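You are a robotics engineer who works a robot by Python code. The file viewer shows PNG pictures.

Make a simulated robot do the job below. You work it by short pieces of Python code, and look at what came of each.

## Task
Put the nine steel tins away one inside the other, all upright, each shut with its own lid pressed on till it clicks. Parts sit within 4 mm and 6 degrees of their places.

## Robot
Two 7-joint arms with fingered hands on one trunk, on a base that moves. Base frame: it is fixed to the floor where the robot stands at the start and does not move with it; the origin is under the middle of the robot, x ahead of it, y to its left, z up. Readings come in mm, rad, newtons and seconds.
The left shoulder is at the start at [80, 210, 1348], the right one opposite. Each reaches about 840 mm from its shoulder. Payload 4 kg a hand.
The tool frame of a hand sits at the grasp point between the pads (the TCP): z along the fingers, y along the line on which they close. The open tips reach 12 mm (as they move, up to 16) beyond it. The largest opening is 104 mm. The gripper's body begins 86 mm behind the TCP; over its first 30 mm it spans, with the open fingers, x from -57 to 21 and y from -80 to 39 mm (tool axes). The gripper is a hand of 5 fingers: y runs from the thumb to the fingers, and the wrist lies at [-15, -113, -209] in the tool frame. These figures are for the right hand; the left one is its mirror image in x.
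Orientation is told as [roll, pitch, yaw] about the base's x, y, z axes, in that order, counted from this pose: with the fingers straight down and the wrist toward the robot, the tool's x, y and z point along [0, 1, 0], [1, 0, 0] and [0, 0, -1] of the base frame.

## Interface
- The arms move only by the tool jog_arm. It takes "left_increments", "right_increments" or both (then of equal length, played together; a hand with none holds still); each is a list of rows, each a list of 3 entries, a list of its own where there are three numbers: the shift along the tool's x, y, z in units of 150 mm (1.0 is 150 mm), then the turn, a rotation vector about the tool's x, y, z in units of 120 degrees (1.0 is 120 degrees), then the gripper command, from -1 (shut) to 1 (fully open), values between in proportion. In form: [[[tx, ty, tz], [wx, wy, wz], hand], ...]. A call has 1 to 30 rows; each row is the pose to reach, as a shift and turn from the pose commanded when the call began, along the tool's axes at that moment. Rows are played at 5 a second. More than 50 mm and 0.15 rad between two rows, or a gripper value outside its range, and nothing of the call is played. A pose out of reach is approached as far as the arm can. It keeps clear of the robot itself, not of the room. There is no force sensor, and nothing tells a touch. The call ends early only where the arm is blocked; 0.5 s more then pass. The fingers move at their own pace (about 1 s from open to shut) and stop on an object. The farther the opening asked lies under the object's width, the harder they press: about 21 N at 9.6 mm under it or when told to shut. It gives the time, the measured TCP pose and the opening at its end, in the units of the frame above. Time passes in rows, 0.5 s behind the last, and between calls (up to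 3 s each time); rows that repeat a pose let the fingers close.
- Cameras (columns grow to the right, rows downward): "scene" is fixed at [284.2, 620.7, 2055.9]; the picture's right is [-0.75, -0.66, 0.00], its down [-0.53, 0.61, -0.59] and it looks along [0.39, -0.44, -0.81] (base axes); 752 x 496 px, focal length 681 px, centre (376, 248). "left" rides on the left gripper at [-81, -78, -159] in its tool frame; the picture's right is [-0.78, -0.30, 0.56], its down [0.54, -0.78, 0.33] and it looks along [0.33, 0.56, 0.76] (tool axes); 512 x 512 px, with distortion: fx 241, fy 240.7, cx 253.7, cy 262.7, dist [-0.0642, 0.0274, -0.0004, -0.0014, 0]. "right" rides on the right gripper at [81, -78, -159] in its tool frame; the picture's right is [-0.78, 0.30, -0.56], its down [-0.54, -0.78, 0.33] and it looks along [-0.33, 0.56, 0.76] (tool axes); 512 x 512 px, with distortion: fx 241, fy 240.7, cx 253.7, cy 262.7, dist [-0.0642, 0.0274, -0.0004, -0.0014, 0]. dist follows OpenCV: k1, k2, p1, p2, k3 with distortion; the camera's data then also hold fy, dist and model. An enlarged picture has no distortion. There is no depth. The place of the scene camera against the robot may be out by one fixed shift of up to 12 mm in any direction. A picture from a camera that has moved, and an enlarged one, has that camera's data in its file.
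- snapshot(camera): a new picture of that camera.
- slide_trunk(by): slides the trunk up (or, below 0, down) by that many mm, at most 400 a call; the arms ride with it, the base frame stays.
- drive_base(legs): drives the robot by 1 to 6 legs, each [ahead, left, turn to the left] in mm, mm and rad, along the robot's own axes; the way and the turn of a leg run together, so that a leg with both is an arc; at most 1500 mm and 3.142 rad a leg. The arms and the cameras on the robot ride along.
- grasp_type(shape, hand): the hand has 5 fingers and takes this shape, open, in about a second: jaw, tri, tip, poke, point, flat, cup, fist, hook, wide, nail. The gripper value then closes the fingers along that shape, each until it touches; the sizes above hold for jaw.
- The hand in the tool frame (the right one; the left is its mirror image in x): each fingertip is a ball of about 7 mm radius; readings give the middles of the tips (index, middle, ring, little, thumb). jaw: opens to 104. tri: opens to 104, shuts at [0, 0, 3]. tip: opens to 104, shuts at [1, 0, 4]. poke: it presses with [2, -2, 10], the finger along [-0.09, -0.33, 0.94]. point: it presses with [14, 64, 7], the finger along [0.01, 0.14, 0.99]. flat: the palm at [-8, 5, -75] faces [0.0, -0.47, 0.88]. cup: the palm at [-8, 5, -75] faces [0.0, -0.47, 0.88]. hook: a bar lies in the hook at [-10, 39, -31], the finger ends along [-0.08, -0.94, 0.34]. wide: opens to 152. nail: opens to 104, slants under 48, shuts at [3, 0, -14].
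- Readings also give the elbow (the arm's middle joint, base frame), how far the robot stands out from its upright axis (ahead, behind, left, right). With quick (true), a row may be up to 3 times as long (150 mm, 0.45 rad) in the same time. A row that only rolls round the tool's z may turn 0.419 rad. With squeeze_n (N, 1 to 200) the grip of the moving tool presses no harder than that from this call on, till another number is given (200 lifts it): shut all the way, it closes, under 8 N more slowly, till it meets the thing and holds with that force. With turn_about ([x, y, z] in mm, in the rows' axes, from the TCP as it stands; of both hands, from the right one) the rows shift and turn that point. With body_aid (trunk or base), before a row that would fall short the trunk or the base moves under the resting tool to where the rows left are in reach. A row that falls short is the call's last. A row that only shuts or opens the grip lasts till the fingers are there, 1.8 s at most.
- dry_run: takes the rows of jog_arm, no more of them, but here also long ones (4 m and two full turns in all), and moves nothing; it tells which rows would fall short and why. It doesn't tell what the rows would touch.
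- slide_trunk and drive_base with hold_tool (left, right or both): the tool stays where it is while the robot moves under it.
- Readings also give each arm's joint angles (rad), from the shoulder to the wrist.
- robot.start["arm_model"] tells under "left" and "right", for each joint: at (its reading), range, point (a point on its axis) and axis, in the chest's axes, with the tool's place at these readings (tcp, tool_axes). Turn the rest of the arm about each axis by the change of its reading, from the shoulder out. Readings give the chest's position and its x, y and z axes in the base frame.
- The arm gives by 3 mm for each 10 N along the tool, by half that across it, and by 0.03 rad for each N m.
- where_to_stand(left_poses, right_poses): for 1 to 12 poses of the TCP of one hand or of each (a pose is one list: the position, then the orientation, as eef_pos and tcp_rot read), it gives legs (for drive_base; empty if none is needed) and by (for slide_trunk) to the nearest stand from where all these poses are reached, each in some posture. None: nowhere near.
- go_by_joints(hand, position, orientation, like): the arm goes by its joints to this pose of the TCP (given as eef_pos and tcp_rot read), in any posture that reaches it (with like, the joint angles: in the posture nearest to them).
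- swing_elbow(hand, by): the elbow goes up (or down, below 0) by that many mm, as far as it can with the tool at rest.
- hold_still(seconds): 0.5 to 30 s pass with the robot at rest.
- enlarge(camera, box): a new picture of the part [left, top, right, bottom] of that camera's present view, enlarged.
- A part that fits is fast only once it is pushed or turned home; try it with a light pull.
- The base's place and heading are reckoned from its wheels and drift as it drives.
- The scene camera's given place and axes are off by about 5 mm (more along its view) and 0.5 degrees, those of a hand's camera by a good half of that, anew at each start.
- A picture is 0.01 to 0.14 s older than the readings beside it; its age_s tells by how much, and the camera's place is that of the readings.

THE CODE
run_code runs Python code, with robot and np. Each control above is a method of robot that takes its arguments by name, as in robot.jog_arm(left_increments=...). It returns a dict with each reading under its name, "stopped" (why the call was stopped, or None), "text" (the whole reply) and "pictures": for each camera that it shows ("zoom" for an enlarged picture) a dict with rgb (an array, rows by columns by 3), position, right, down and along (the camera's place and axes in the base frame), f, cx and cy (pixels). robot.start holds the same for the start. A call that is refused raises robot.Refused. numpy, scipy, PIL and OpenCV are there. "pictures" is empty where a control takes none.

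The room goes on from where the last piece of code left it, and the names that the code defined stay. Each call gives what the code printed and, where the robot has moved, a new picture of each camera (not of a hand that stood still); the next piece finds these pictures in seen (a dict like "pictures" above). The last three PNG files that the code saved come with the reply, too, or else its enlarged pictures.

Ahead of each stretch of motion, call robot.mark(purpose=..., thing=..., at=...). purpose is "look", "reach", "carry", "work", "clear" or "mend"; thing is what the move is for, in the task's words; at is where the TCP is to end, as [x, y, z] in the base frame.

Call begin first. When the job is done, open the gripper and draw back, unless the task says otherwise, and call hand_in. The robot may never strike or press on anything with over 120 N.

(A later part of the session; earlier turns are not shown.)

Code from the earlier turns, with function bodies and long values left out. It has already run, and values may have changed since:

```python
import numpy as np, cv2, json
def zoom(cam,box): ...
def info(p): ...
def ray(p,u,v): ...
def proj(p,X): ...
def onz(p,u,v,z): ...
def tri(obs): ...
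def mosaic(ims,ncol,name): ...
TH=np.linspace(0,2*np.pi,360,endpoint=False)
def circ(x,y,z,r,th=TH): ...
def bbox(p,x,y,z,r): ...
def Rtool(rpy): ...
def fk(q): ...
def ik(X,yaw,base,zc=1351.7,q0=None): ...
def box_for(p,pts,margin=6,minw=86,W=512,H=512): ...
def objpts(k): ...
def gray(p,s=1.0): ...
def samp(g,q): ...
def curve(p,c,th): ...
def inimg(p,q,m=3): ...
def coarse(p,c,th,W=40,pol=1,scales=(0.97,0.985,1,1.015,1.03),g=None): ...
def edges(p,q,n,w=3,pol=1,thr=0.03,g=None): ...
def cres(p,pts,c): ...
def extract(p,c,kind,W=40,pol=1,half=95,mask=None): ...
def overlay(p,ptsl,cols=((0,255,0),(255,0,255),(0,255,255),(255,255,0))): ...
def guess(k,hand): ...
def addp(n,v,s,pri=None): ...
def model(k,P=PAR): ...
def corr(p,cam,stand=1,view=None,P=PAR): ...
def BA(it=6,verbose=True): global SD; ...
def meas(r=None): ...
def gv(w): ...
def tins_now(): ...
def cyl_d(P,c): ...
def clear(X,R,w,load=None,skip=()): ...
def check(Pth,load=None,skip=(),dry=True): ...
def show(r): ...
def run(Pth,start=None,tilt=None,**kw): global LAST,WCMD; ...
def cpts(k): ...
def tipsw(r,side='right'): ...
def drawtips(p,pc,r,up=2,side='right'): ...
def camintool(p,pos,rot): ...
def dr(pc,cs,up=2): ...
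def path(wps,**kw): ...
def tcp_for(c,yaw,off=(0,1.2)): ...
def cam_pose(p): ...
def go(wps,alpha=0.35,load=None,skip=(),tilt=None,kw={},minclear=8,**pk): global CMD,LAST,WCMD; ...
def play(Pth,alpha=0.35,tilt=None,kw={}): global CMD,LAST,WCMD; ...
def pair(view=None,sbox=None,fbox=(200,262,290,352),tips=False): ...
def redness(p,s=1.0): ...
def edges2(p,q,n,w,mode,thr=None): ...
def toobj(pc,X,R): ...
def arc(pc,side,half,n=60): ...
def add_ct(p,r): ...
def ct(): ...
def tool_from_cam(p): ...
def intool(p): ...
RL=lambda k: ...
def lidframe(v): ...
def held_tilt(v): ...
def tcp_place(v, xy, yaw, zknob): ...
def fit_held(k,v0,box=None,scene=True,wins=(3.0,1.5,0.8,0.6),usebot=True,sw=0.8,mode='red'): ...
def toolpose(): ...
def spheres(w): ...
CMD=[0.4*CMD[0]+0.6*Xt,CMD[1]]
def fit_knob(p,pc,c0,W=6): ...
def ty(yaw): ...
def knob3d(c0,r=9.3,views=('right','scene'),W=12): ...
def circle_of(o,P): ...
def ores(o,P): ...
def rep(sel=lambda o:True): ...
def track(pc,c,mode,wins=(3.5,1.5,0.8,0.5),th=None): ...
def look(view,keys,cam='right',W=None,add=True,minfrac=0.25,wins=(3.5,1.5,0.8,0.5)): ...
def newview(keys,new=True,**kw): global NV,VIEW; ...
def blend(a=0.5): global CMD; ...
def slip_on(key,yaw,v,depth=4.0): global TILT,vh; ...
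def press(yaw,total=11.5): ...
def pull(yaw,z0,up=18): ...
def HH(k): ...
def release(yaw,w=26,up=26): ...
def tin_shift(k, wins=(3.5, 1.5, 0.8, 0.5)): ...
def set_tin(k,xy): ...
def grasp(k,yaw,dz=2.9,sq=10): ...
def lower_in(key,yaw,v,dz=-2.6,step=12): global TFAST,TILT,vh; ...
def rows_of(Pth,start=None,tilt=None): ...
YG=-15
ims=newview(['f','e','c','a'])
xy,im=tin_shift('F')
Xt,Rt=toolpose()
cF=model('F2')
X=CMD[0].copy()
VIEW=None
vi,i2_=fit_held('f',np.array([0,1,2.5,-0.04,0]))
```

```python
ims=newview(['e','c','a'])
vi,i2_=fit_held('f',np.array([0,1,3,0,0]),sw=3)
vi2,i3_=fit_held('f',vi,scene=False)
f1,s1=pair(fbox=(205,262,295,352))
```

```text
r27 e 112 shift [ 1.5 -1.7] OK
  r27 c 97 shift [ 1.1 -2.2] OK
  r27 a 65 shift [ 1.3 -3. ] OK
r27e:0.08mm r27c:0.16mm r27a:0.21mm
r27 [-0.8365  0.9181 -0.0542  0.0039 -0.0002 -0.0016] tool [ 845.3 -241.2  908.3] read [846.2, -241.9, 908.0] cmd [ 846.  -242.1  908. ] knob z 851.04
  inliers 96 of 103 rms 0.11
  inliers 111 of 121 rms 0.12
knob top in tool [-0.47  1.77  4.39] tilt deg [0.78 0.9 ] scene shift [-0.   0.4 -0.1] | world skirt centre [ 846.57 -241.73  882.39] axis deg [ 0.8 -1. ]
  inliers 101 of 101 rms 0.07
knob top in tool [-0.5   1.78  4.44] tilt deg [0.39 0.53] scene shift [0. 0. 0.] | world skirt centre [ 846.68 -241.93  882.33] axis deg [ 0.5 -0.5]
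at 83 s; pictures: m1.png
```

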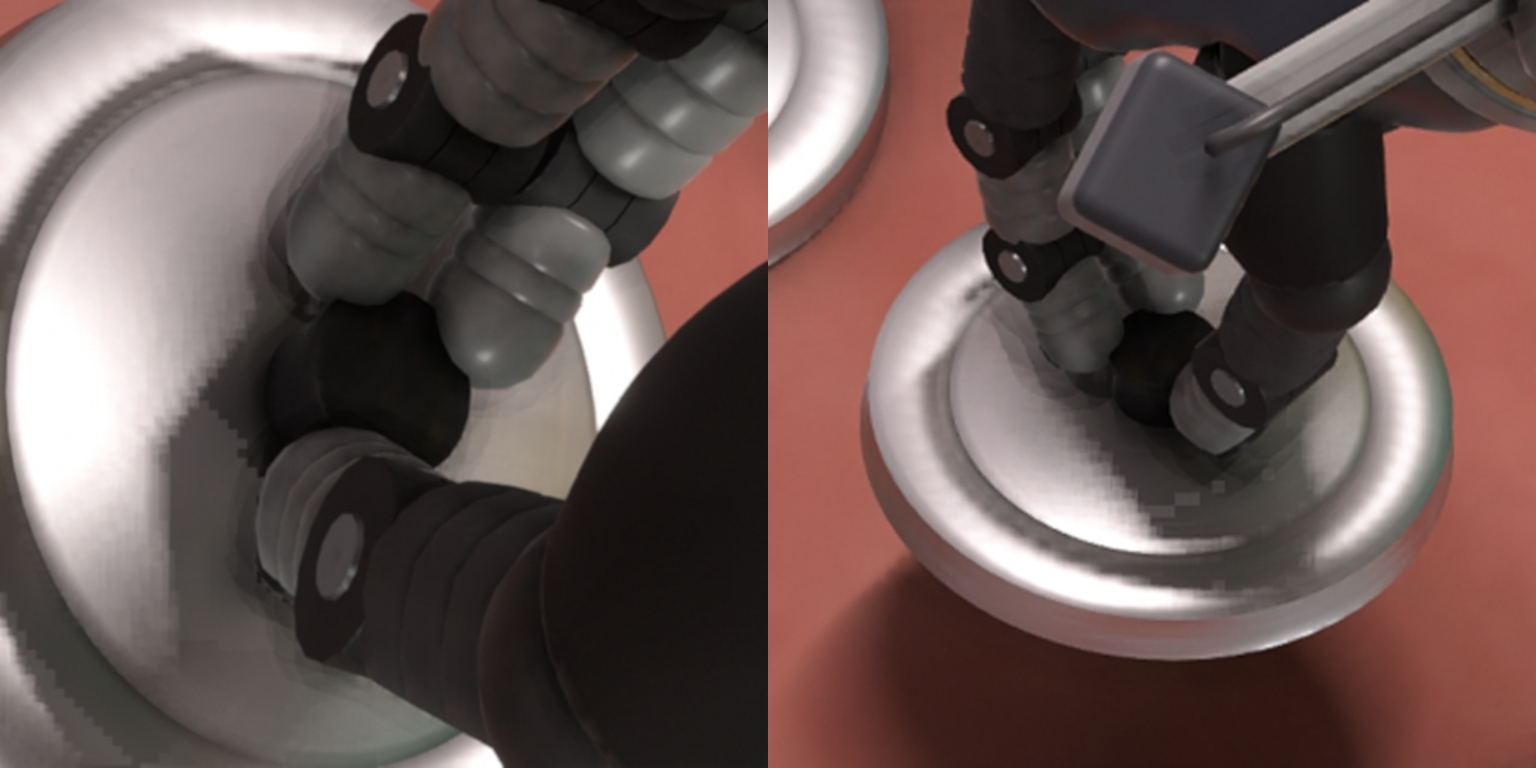

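```python
vh=(vi+vi2)/2; TILT=held_tilt(vh); YW=25
t=tcp_place(vh,cF,YW,cF[2]+21.5+11); print(t)
r=go([[805,-120,935,-4,0],[790,100,965,14,0],[t[0]+1,t[1]-60,t[2]+12,YW-2,0],[*t,YW,0]],load=(49,27),minclear=7,kw=dict(squeeze_n=6.5))
```

```text
[780.02870814 275.01427876 949.22102583]
15 rows; least clearance (10, 'F', 'load') at [780. 275. 949.  25.   0.]
t 86.1 stop None pos [779.3, 276.5, 948.6] rot [-0.017, -0.009, 0.432] w 11.4 
 tips [[9.1, 12.4, 4.5], [-9.0, 13.0, 4.6], [0.3, -14.2, 2.5]] q [0.017, 0.382, -0.548, 1.496, -0.29, -1.379, 0.817] elbow [592.6, -55.6, 1065.5] chest [321.6, -6.7, 1349.1] base [319.0, -5.4, 0.722]
 err [-0.7  1.5 -0.6] [-0.0046 -0.0008 -0.0044]
at 86 s; pictures: scene, right
```

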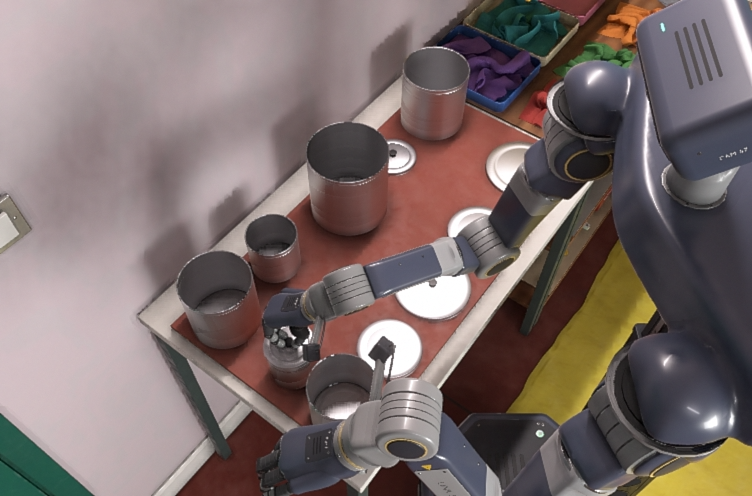

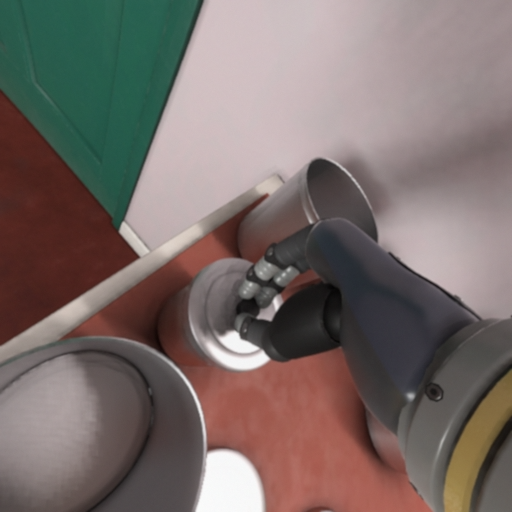

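```python
ims=newview(['D','d','C'])
vi,i2_=fit_held('f',vh); print(model('F2'))
f1,s1=pair(fbox=(160,232,320,392))
mosaic(i2_,2,'m2.png')
```

```text
r28 D 49 shift [-0.9  1.4] OK
  r28 d 48 shift [-0.8  1.6] OK
  r28 C 123 shift [0.2 1.3] OK
r28D:0.22mm r28d:0.22mm r28C:0.12mm
r28 [ 0.7007 -1.02   -0.3855 -0.0016  0.      0.0005] tool [779.8 276.1 949.1] read [779.3, 276.5, 948.6] cmd [779.8 275.5 949. ] knob z 851.05
  inliers 100 of 101 rms 0.11
  inliers 55 of 60 rms 0.1
knob top in tool [-0.71  1.52  4.53] tilt deg [ 1.33 -0.15] scene shift [-0.2 -0.1  0.5] | world skirt centre [781.47 275.58 923.09] axis deg [0.3 1.3]
[781.90772569 275.29255324 912.37892814  43.50494267]
at 86 s; pictures: m1.png, m2.png
```

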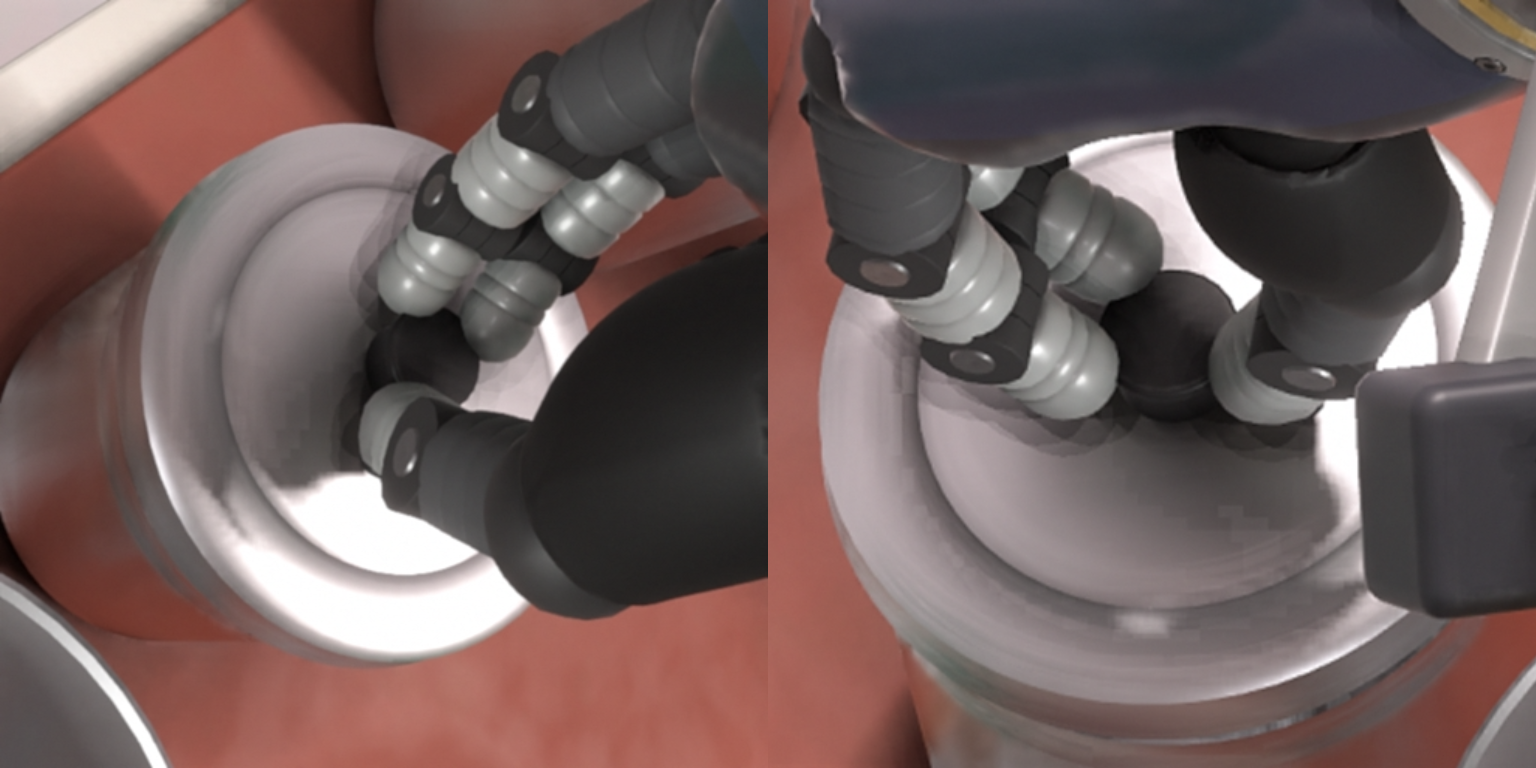

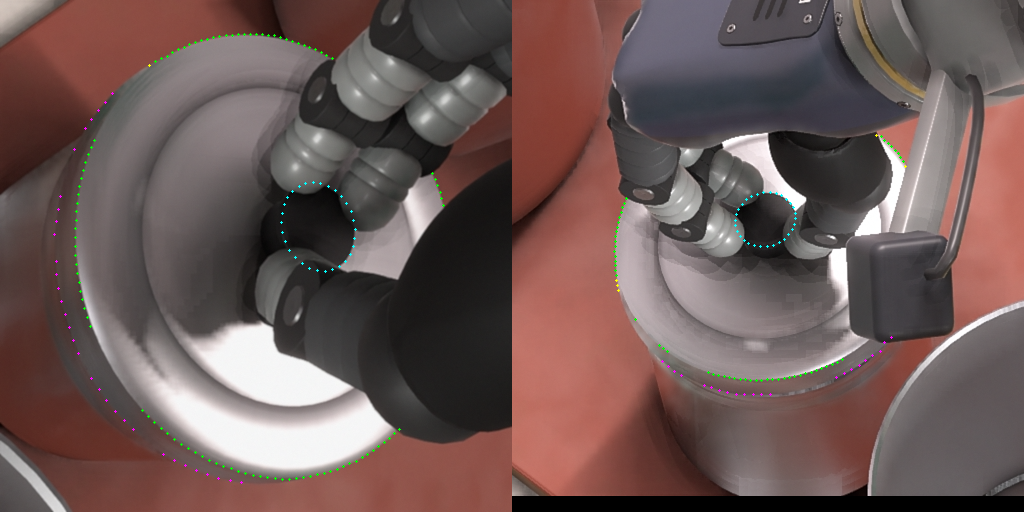

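```python
r=slip_on('F2',YW,vi)
```

```text
target [780.1 275.2 938.4] from [779.8 275.9 949.1]
t 87.6 stop None pos [780.8, 275.0, 934.9] rot [0.0, -0.02, 0.442] w 12.4 
 tips [[9.1, 12.4, 4.5], [-8.8, 13.0, 3.0], [-0.5, -13.3, 3.4]] q [0.031, 0.349, -0.546, 1.48, -0.302, -1.309, 0.822] elbow [588.9, -65.3, 1059.3] chest [321.6, -6.8, 1349.1] base [319.0, -5.4, 0.722]
 err [ 0.7 -0.2  0.5] [-0.0037  0.0018  0.0056]
at 88 s; pictures: scene, right
```

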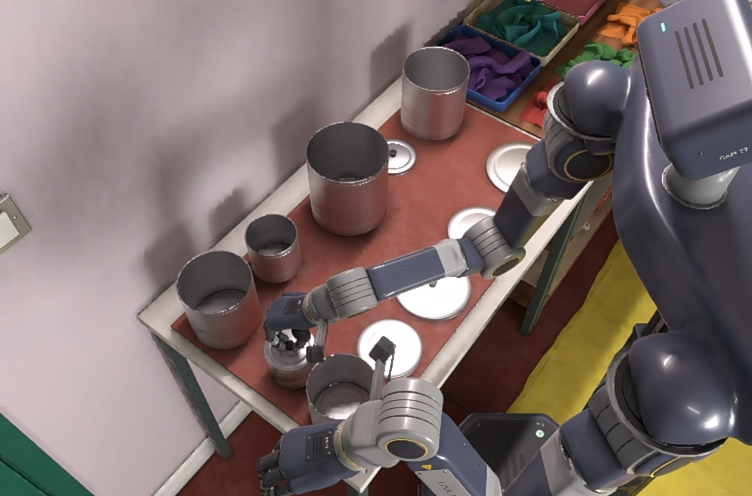

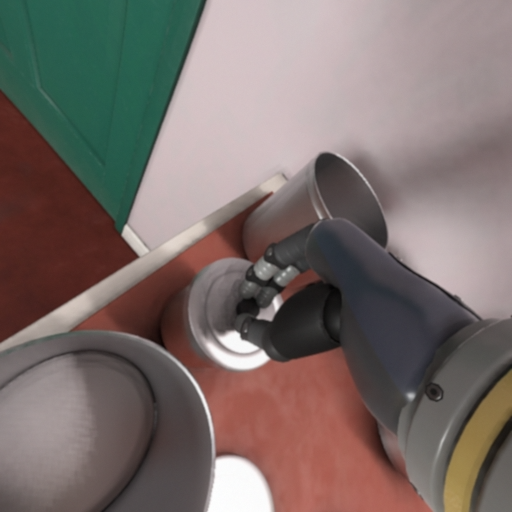

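```python
ims=newview(['D','d','C'])
vi,i2_=fit_held('f',vh); print(model('F2'))
mosaic(i2_,2,'m2.png')
```

```text
r29 D 46 shift [ 0.5 -1. ] OK
  r29 d 43 shift [ 0.8 -0.7] dropped
  r29 C 133 shift [ 0.9 -1. ] OK
r29D:0.10mm r29C:0.11mm
r29 [-0.5499  0.7907 -0.5238 -0.0004 -0.0011  0.0008] tool [780.6 275.  935. ] read [780.8, 275.0, 934.9] cmd [780.1 275.2 934.4] knob z 851.04
  inliers 96 of 99 rms 0.08
  inliers 63 of 70 rms 0.12
knob top in tool [-0.73  1.65  4.84] tilt deg [ 0.92 -0.1 ] scene shift [ 0.1 -0.6 -0.6] | world skirt centre [782.67 275.08 908.67] axis deg [-0.4 -0.1]
[781.90772569 275.29255324 912.38132502  43.50225689]
at 88 s; pictures: m2.png
```

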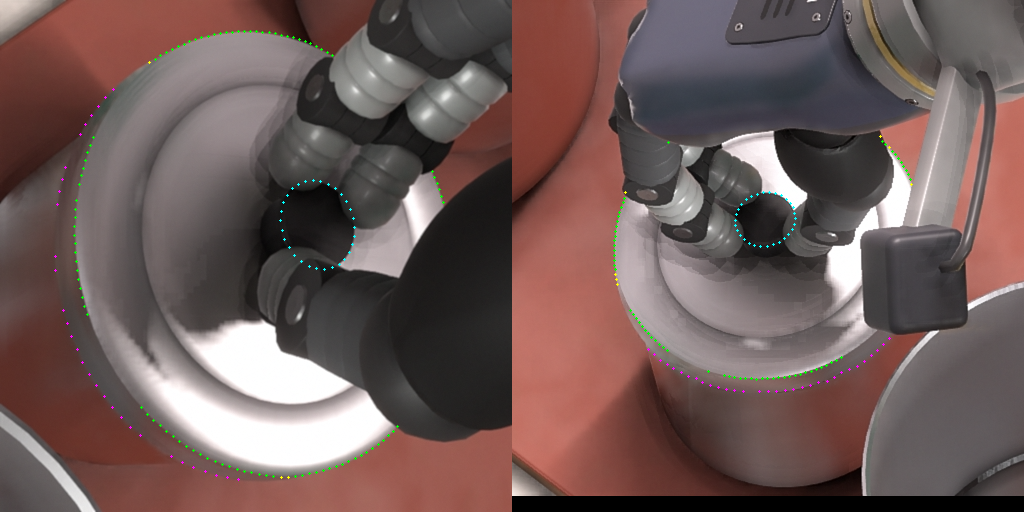

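```python
r=press(YW,14)
```

```text
t 89.2 stop None pos [780.2, 275.3, 929.4] rot [0.004, -0.028, 0.44] w 13.1 
 tips [[9.1, 12.4, 4.5], [-8.3, 13.1, 2.5], [0.4, -13.7, 2.9]] q [0.031, 0.342, -0.545, 1.463, -0.309, -1.279, 0.831] elbow [585.5, -70.0, 1059.5] chest [319.5, -8.8, 1350.2] base [319.0, -5.4, 0.722]
 err [0.1 0.1 9. ] [ 0.0033 -0.0037  0.0037]
at 89 s; pictures: scene, right
```

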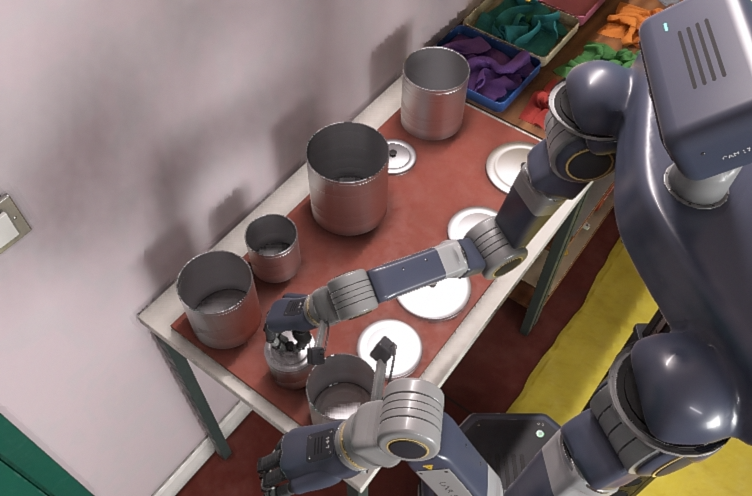

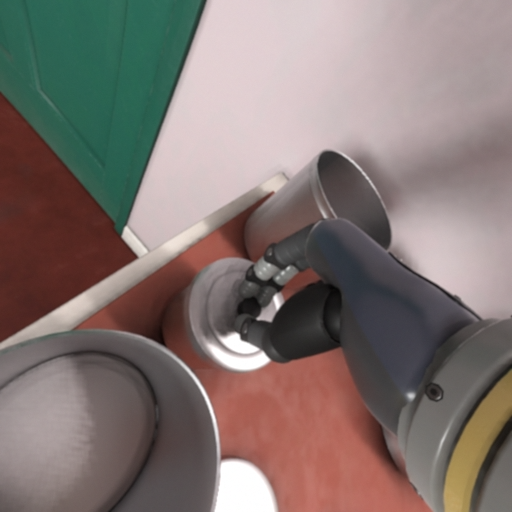

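```python
ims=newview(['D','C'])
vi,i2_=fit_held('f',np.array([vi[0],vi[1]-1,2,vi[3],vi[4]])); print(model('F2'))
def pull(yaw,z0,up=18,sq=None):
    X=CMD[0].copy()
    return play([[X[0],X[1],z,yaw,0] for z in (z0-4,z0-1,z0+2.5,z0+6,z0+6+(up-6)*0.5,z0+up)],alpha=0.3,kw={} if sq is None else dict(squeeze_n=sq))
r=pull(YW,toolpose()[0][2],sq=12)
f1,s1=pair(fbox=(160,232,320,392))
```

```text
r30 D 45 shift [ 0.  -0.4] OK
  r30 C 113 shift [2.9 0.3] OK
r30D:0.11mm r30C:0.13mm
r30 [ 0.1896 -0.0291 -1.3998 -0.     -0.0008  0.0008] tool [780.9 275.3 929.5] read [780.2, 275.3, 929.4] cmd [780.1 275.2 920.4] knob z 851.05
  inliers 98 of 99 rms 0.09
  inliers 61 of 66 rms 0.1
knob top in tool [-0.69  1.17  2.36] tilt deg [ 1.41 -0.14] scene shift [-0.3 -0.2  0.6] | world skirt centre [782.42 275.32 905.64] axis deg [-0.3 -0.2]
[781.90772569 275.29255324 912.41983154  43.50400148]
t 90.9 stop None pos [779.9, 274.9, 946.5] rot [0.005, -0.021, 0.442] w 5.7 
 tips [[7.4, 6.3, 3.2], [-9.4, 8.6, 3.2], [0.2, -5.3, 1.0]] q [0.028, 0.356, -0.538, 1.511, -0.295, -1.34, 0.806] elbow [587.5, -64.9, 1059.8] chest [321.0, -6.9, 1350.4] base [319.1, -5.4, 0.722]
 err [-0.2 -0.3 -1. ] [0.0013 0.003  0.0058]
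at 91 s; pictures: scene, right, m1.png
```

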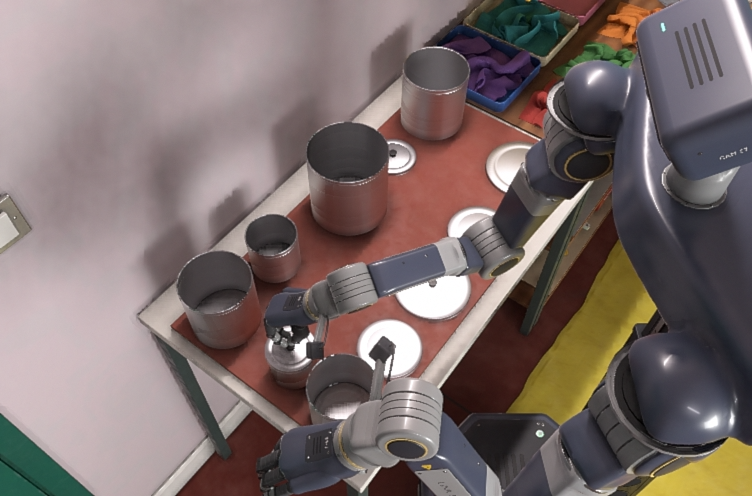

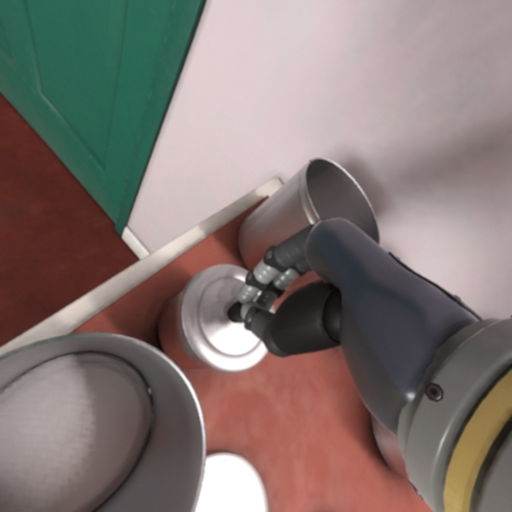

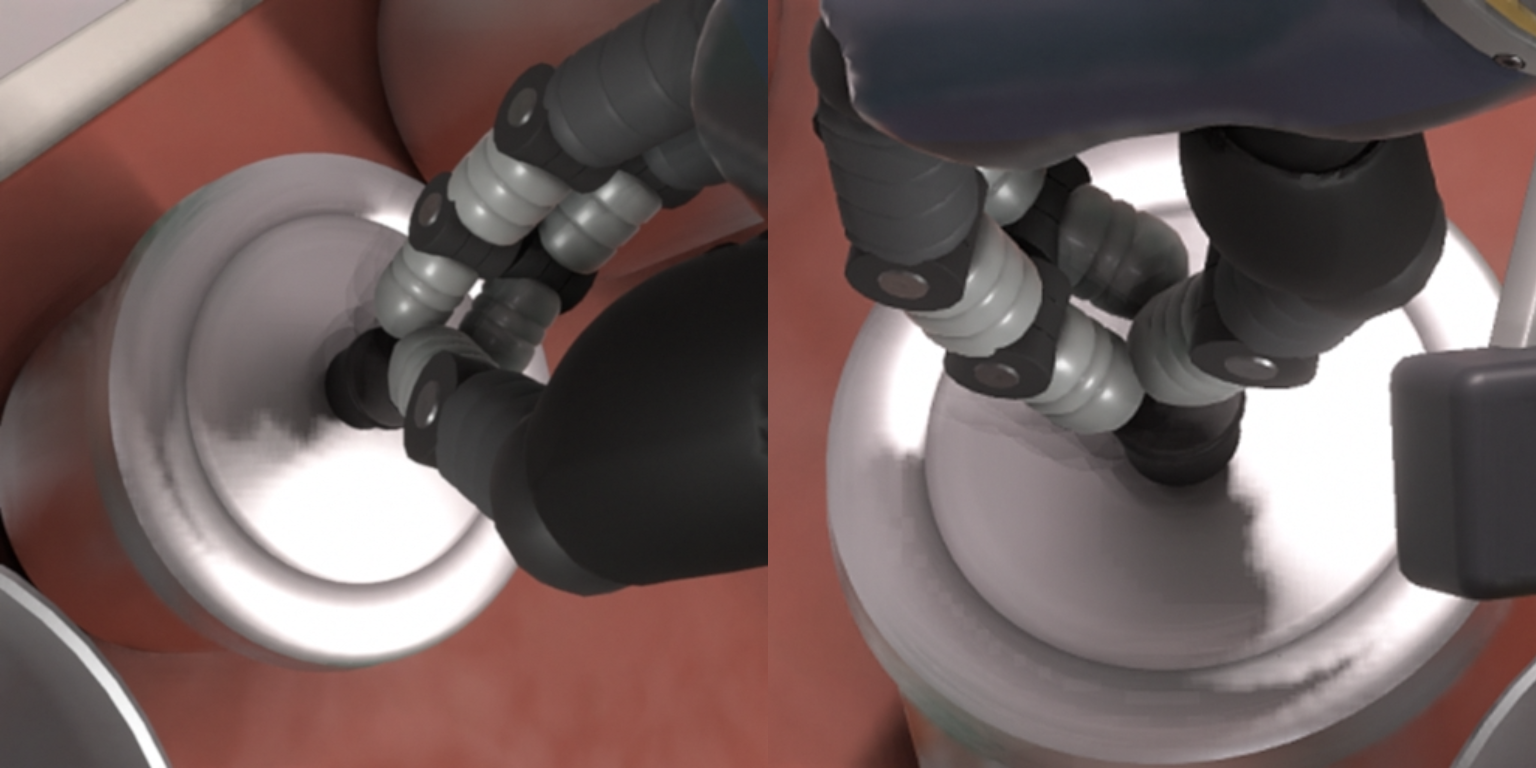

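```python
ims=newview(['D','d','C'])
Xt,Rt=toolpose(); k0=Rt.T@(np.array([782.4,275.3,927.1])-Xt)
vi,i2_=fit_held('f',np.array([*k0,0.02,0])); print(model('F2'))
KF=Xt+Rt@vi[:3]; print('knob',KF)
mosaic(i2_,2,'m2.png')
```

```text
r31 D 44 shift [0.4 0.5] dropped
  r31 d 47 shift [0.5 0.6] OK
  r31 C 125 shift [0.8 0.2] OK
r31d:0.19mm r31C:0.09mm
r31 [-0.6401 -0.2823 -0.0169 -0.0006  0.0001  0.0008] tool [780.1 274.7 947. ] read [779.9, 274.9, 946.5] cmd [780.1 275.1 947.2] knob z 851.1
  inliers 106 of 109 rms 0.09
  inliers 70 of 76 rms 0.12
knob top in tool [-1.05  0.77 19.48] tilt deg [ 1.27 -0.18] scene shift [-0.4  0.   0.5] | world skirt centre [781.73 274.46 906.05] axis deg [-0.1 -0.1]
[781.90772569 275.29255324 912.47330543  43.50400191]
knob [781.68652086 274.40772979 927.55227156]
at 91 s; pictures: m2.png
```

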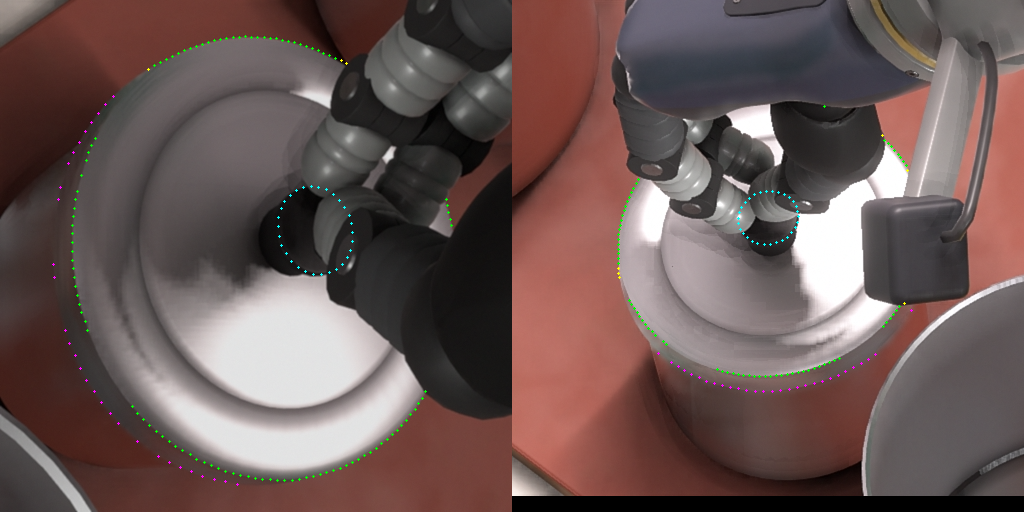

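```python
robot.mark(purpose='mend',thing='fourth tin, by the knob of its lid',at=[float(KF[0]),float(KF[1]),930])
TILT=np.eye(3); blend(0.5); g=tcp_for(KF,YW,(0,0.3)); z=KF[2]+2.5
X=CMD[0]
Pth=[[*X,YW,26],[g[0],g[1],X[2]-1,YW,26],[g[0],g[1],X[2]-5,YW,26],[g[0],g[1],X[2]-10,YW,26],[g[0],g[1],z+2.5,YW,26],[g[0],g[1],z,YW,26],[g[0],g[1],z,YW,26],[g[0],g[1],z,YW,0]]
r=play(Pth,alpha=0,kw=dict(squeeze_n=200))
```

```text
t 93.5 stop None pos [781.8, 275.0, 931.4] rot [0.0, -0.005, 0.433] w 13.4 
 tips [[9.1, 10.5, 5.2], [-7.5, 14.7, 4.4], [0.4, -17.7, 3.3]] q [0.023, 0.358, -0.532, 1.459, -0.29, -1.311, 0.822] elbow [591.1, -61.3, 1060.8] chest [321.2, -6.7, 1350.4] base [319.1, -5.4, 0.722]
 err [0.4 0.7 1.3] [ 0.0021 -0.0045 -0.0033]
at 93 s; pictures: scene, right
```

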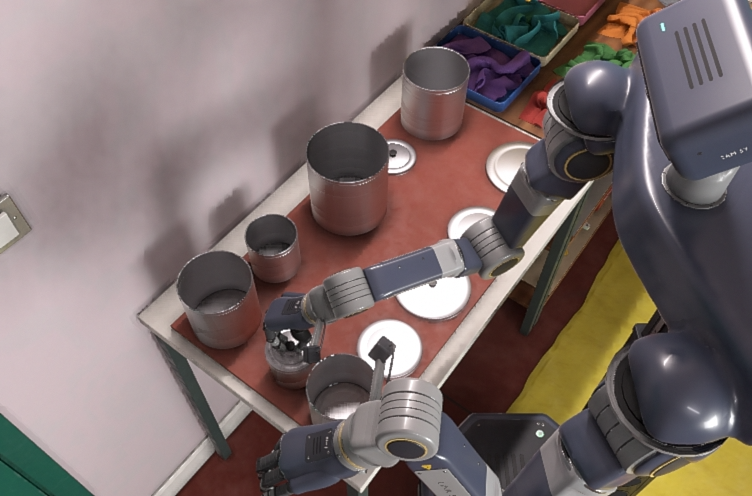

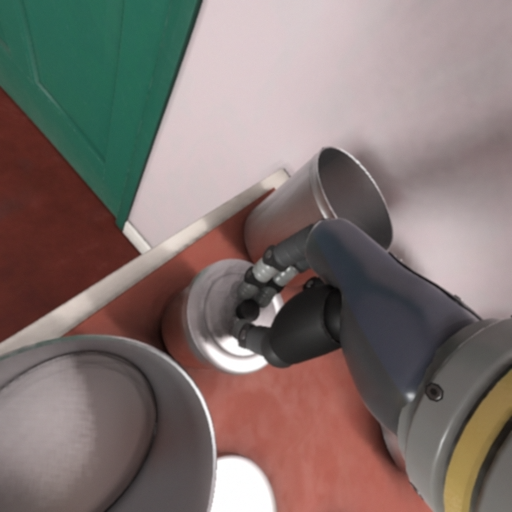

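```python
ims=newview(['D','d','C'])
vi,i2_=fit_held('f',np.array([0,0.5,2.5,0,0]))
f1,s1=pair(fbox=(205,262,295,352))
```

```text
r32 D 45 shift [-0.1 -0.1] OK
  r32 d 43 shift [-0.2 -0.2] dropped
  r32 C 95 shift [-2.6 -0.4] OK
r32D:0.13mm r32C:0.06mm
r32 [-0.1657 -0.0275  0.3885  0.0012 -0.0014  0.    ] tool [782.2 275.2 931. ] read [781.8, 275.0, 931.4] cmd [781.4 274.3 930.1] knob z 851.09
  inliers 98 of 101 rms 0.08
  inliers 55 of 60 rms 0.11
knob top in tool [-0.48 -0.91  3.18] tilt deg [ 0.09 -0.04] scene shift [-0.1 -0.3  0. ] | world skirt centre [781.6  274.47 906.36] axis deg [-0.1 -0.1]
at 93 s; pictures: m1.png
```

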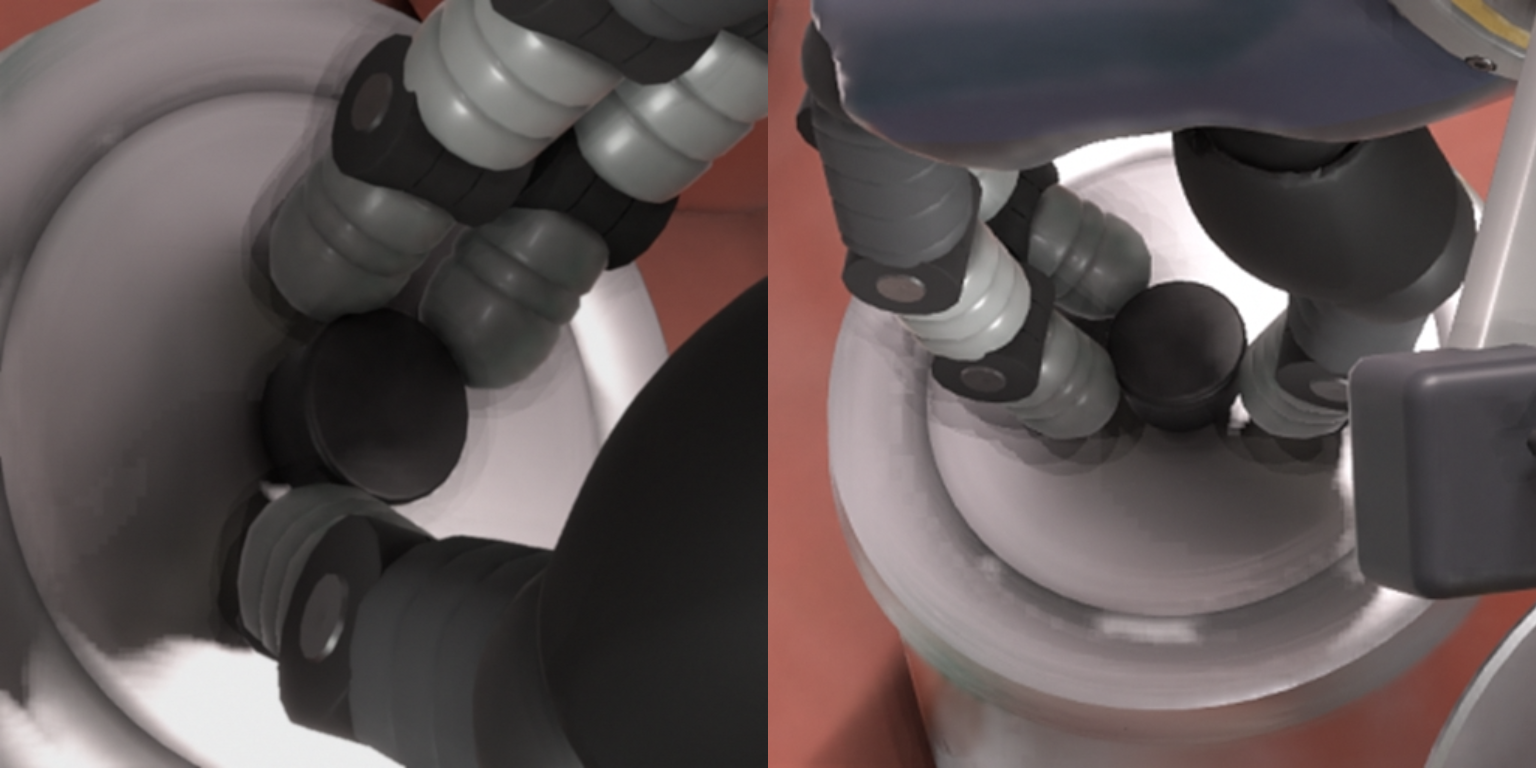

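```python
X=CMD[0].copy()
r=play([[X[0],X[1],X[2]+1.5,YW,0],[X[0],X[1],X[2]+1.5,YW,0]],alpha=0)
```

```text
t 94.4 stop None pos [781.8, 273.6, 930.7] rot [-0.001, -0.004, 0.433] w 12.5 
 tips [[10.0, 9.4, 3.0], [-9.0, 11.2, 2.9], [0.6, -13.9, 1.2]] q [0.024, 0.356, -0.532, 1.464, -0.29, -1.314, 0.82] elbow [589.0, -65.5, 1061.5] chest [321.0, -6.9, 1350.4] base [319.0, -5.4, 0.722]
 err [ 0.4 -0.7 -0.9] [ 0.0008 -0.004  -0.0033]
at 94 s; pictures: scene
```

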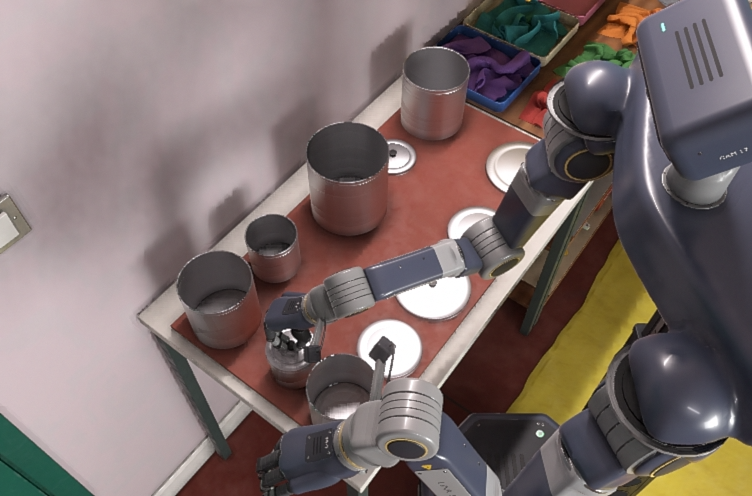

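```python
X=CMD[0].copy()
r=play([[X[0],X[1],X[2]+d,YW,0] for d in (1.5,3.5,6,9,12)],alpha=0)
```

```text
t 95.9 stop None pos [781.2, 272.9, 943.2] rot [0.002, -0.001, 0.432] w 7.1 
 tips [[7.9, 7.0, 2.1], [-9.4, 8.4, 2.6], [0.6, -6.9, 0.8]] q [0.054, 0.375, -0.571, 1.494, -0.265, -1.358, 0.817] elbow [595.8, -64.5, 1063.5] chest [321.3, -6.6, 1349.9] base [319.1, -5.4, 0.722]
 err [-0.2 -1.4 -0.4] [ 0.0022 -0.0001 -0.0043]
at 96 s; pictures: scene, right
```

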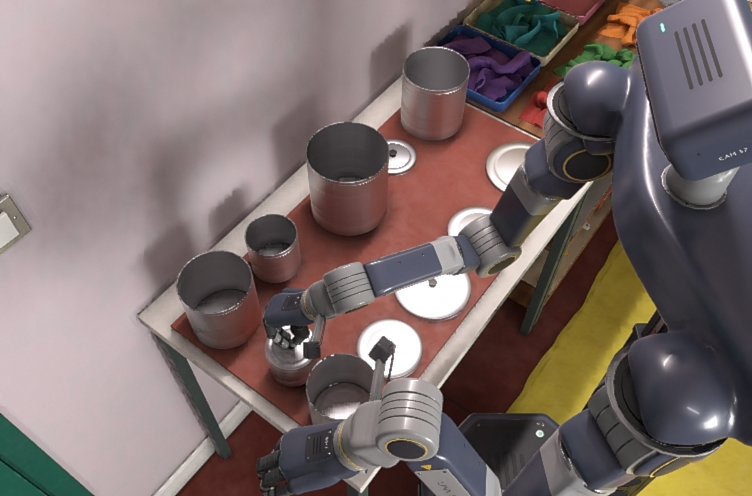

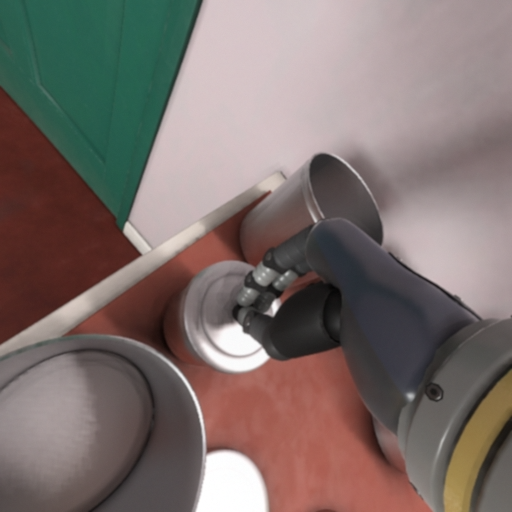

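```python
ims=newview(['D','d','C'])
vi,i2_=fit_held('f',np.array([0,0.5,3.5,0,0]))
f1,s1=pair(fbox=(160,232,320,392))
```

```text
r33 D 52 shift [1.1 0.5] OK
  r33 d 48 shift [1.4 0.3] OK
  r33 C 120 shift [0.1 0.2] OK
r33D:0.23mm r33d:0.23mm r33C:0.08mm
r33 [-1.1475 -0.4903  0.5373  0.0012  0.0004 -0.0002] tool [781.5 273.8 944.2] read [781.2, 272.9, 943.2] cmd [781.4 274.3 943.6] knob z 851.12
  inliers 99 of 103 rms 0.11
  inliers 67 of 71 rms 0.12
knob top in tool [-0.23 -1.03  8.83] tilt deg [-3.54 -3.88] scene shift [ 0.1 -0.1  0.5] | world skirt centre [782.45 272.46 913.93] axis deg [-4.8  1.9]
at 96 s; pictures: m1.png
```

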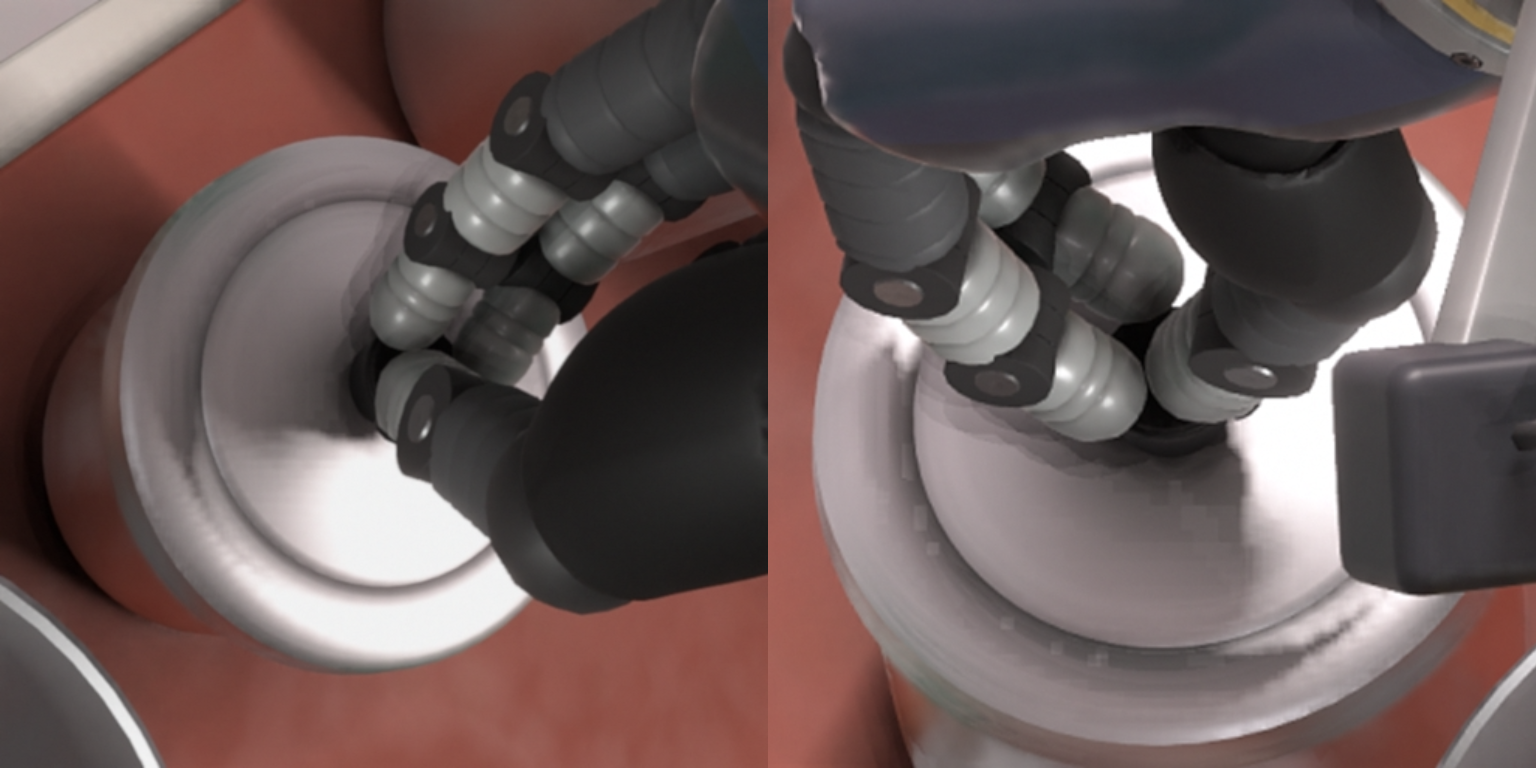

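```python
a=robot.snapshot(camera='right'); b=robot.snapshot(camera='scene'); print(a['text'],b['text'],a['pictures']['right']['position'],seen['right']['position'])
vi,i2_=fit_held('f',vi)
f1,s1=pair(fbox=(160,232,320,392),sbox=[245,315,345,395])
```

```text
taken taken [ 677.3  314.8 1102.6] [ 677.4  314.6 1102.9]
  inliers 98 of 102 rms 0.1
  inliers 67 of 70 rms 0.13
knob top in tool [-0.26 -1.02  8.91] tilt deg [-3.61 -3.92] scene shift [ 0.  -0.   0.6] | world skirt centre [782.5  272.43 913.84] axis deg [-4.9  2. ]
at 96 s; pictures: m1.png
```

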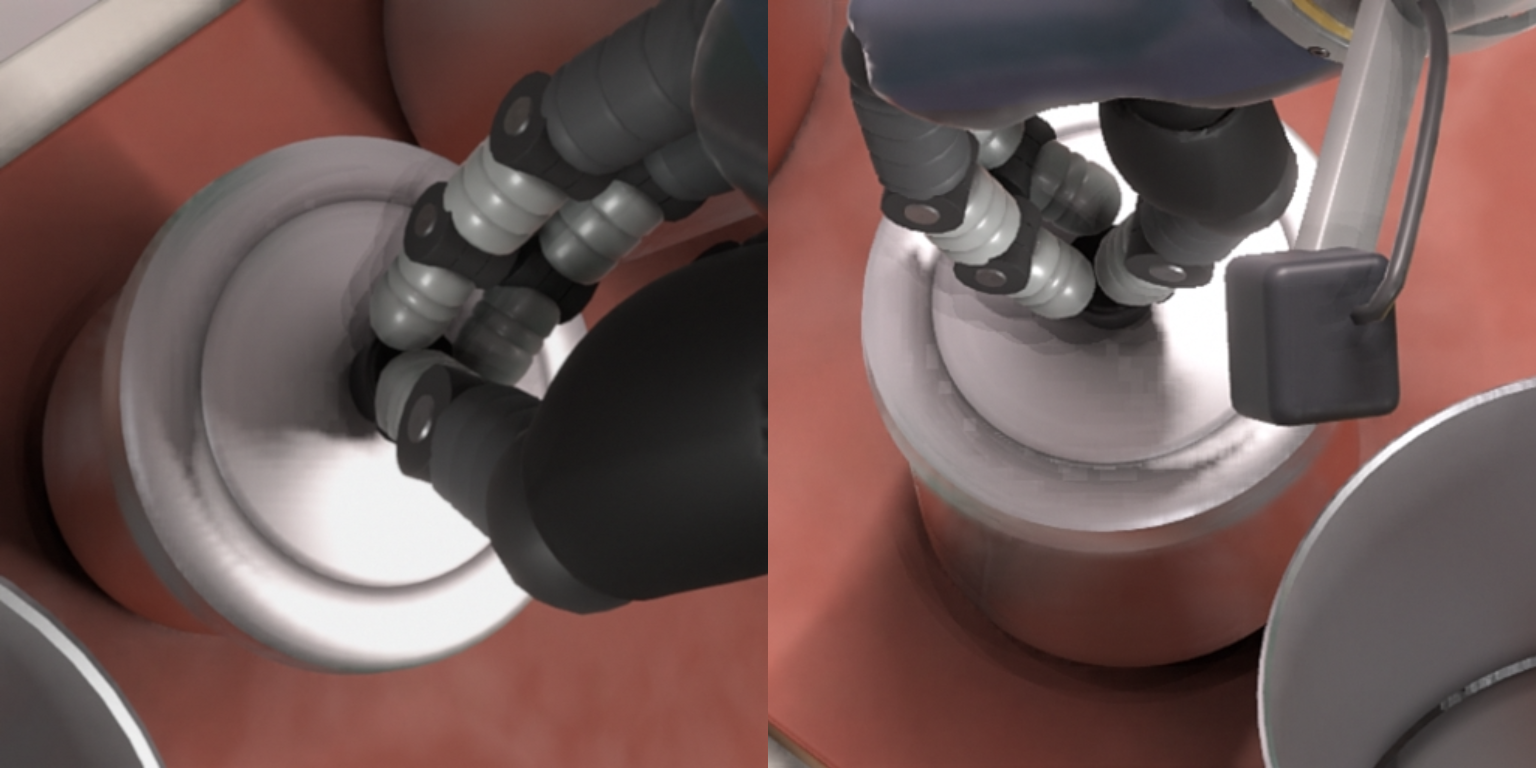

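```python
Xt,Rt=toolpose(); Xl,Rl=lidframe(vi); XL=Xt+Rt@Xl; RLw=Rt@Rl
s1=zoom('scene',[250,318,334,396]); f1=zoom('right',[150,245,290,385]); f2=zoom('right',[222,278,278,334]); s2=zoom('scene',[268,325,312,355])
def dr2(pc,up):
    im=cv2.resize(pc['rgb'],None,fx=up,fy=up,interpolation=cv2.INTER_CUBIC)
    A=circ(0,0,-96.5,44.8,TH[::6])@RLw.T+XL; B=circ(781.7,274.6,831,44.8,TH[::6]); C=circ(0,0,-21.5,48.7,TH[::6])@RLw.T+XL
    for P_,col in((A,(0,255,0)),(B,(255,0,255)),(C,(0,255,255))):
        for u,v in proj(pc,P_)*up: cv2.circle(im,(int(u),int(v)),1,col,-1)
    return im
gam=lambda im,g=0.55:(255*(im/255.)**g).astype(np.uint8)
mosaic([dr2(corr(s1,'scene'),1.55)[:768,198:966],dr2(corr(f1,'right',1,VIEW),1.5),gam(cv2.resize(f2['rgb'],(768,768))),gam(cv2.resize(s2['rgb'],None,fx=1.55,fy=1.55)[:768,198:966])],2,'m1.png')
```

```text
at 96 s; pictures: m1.png
```

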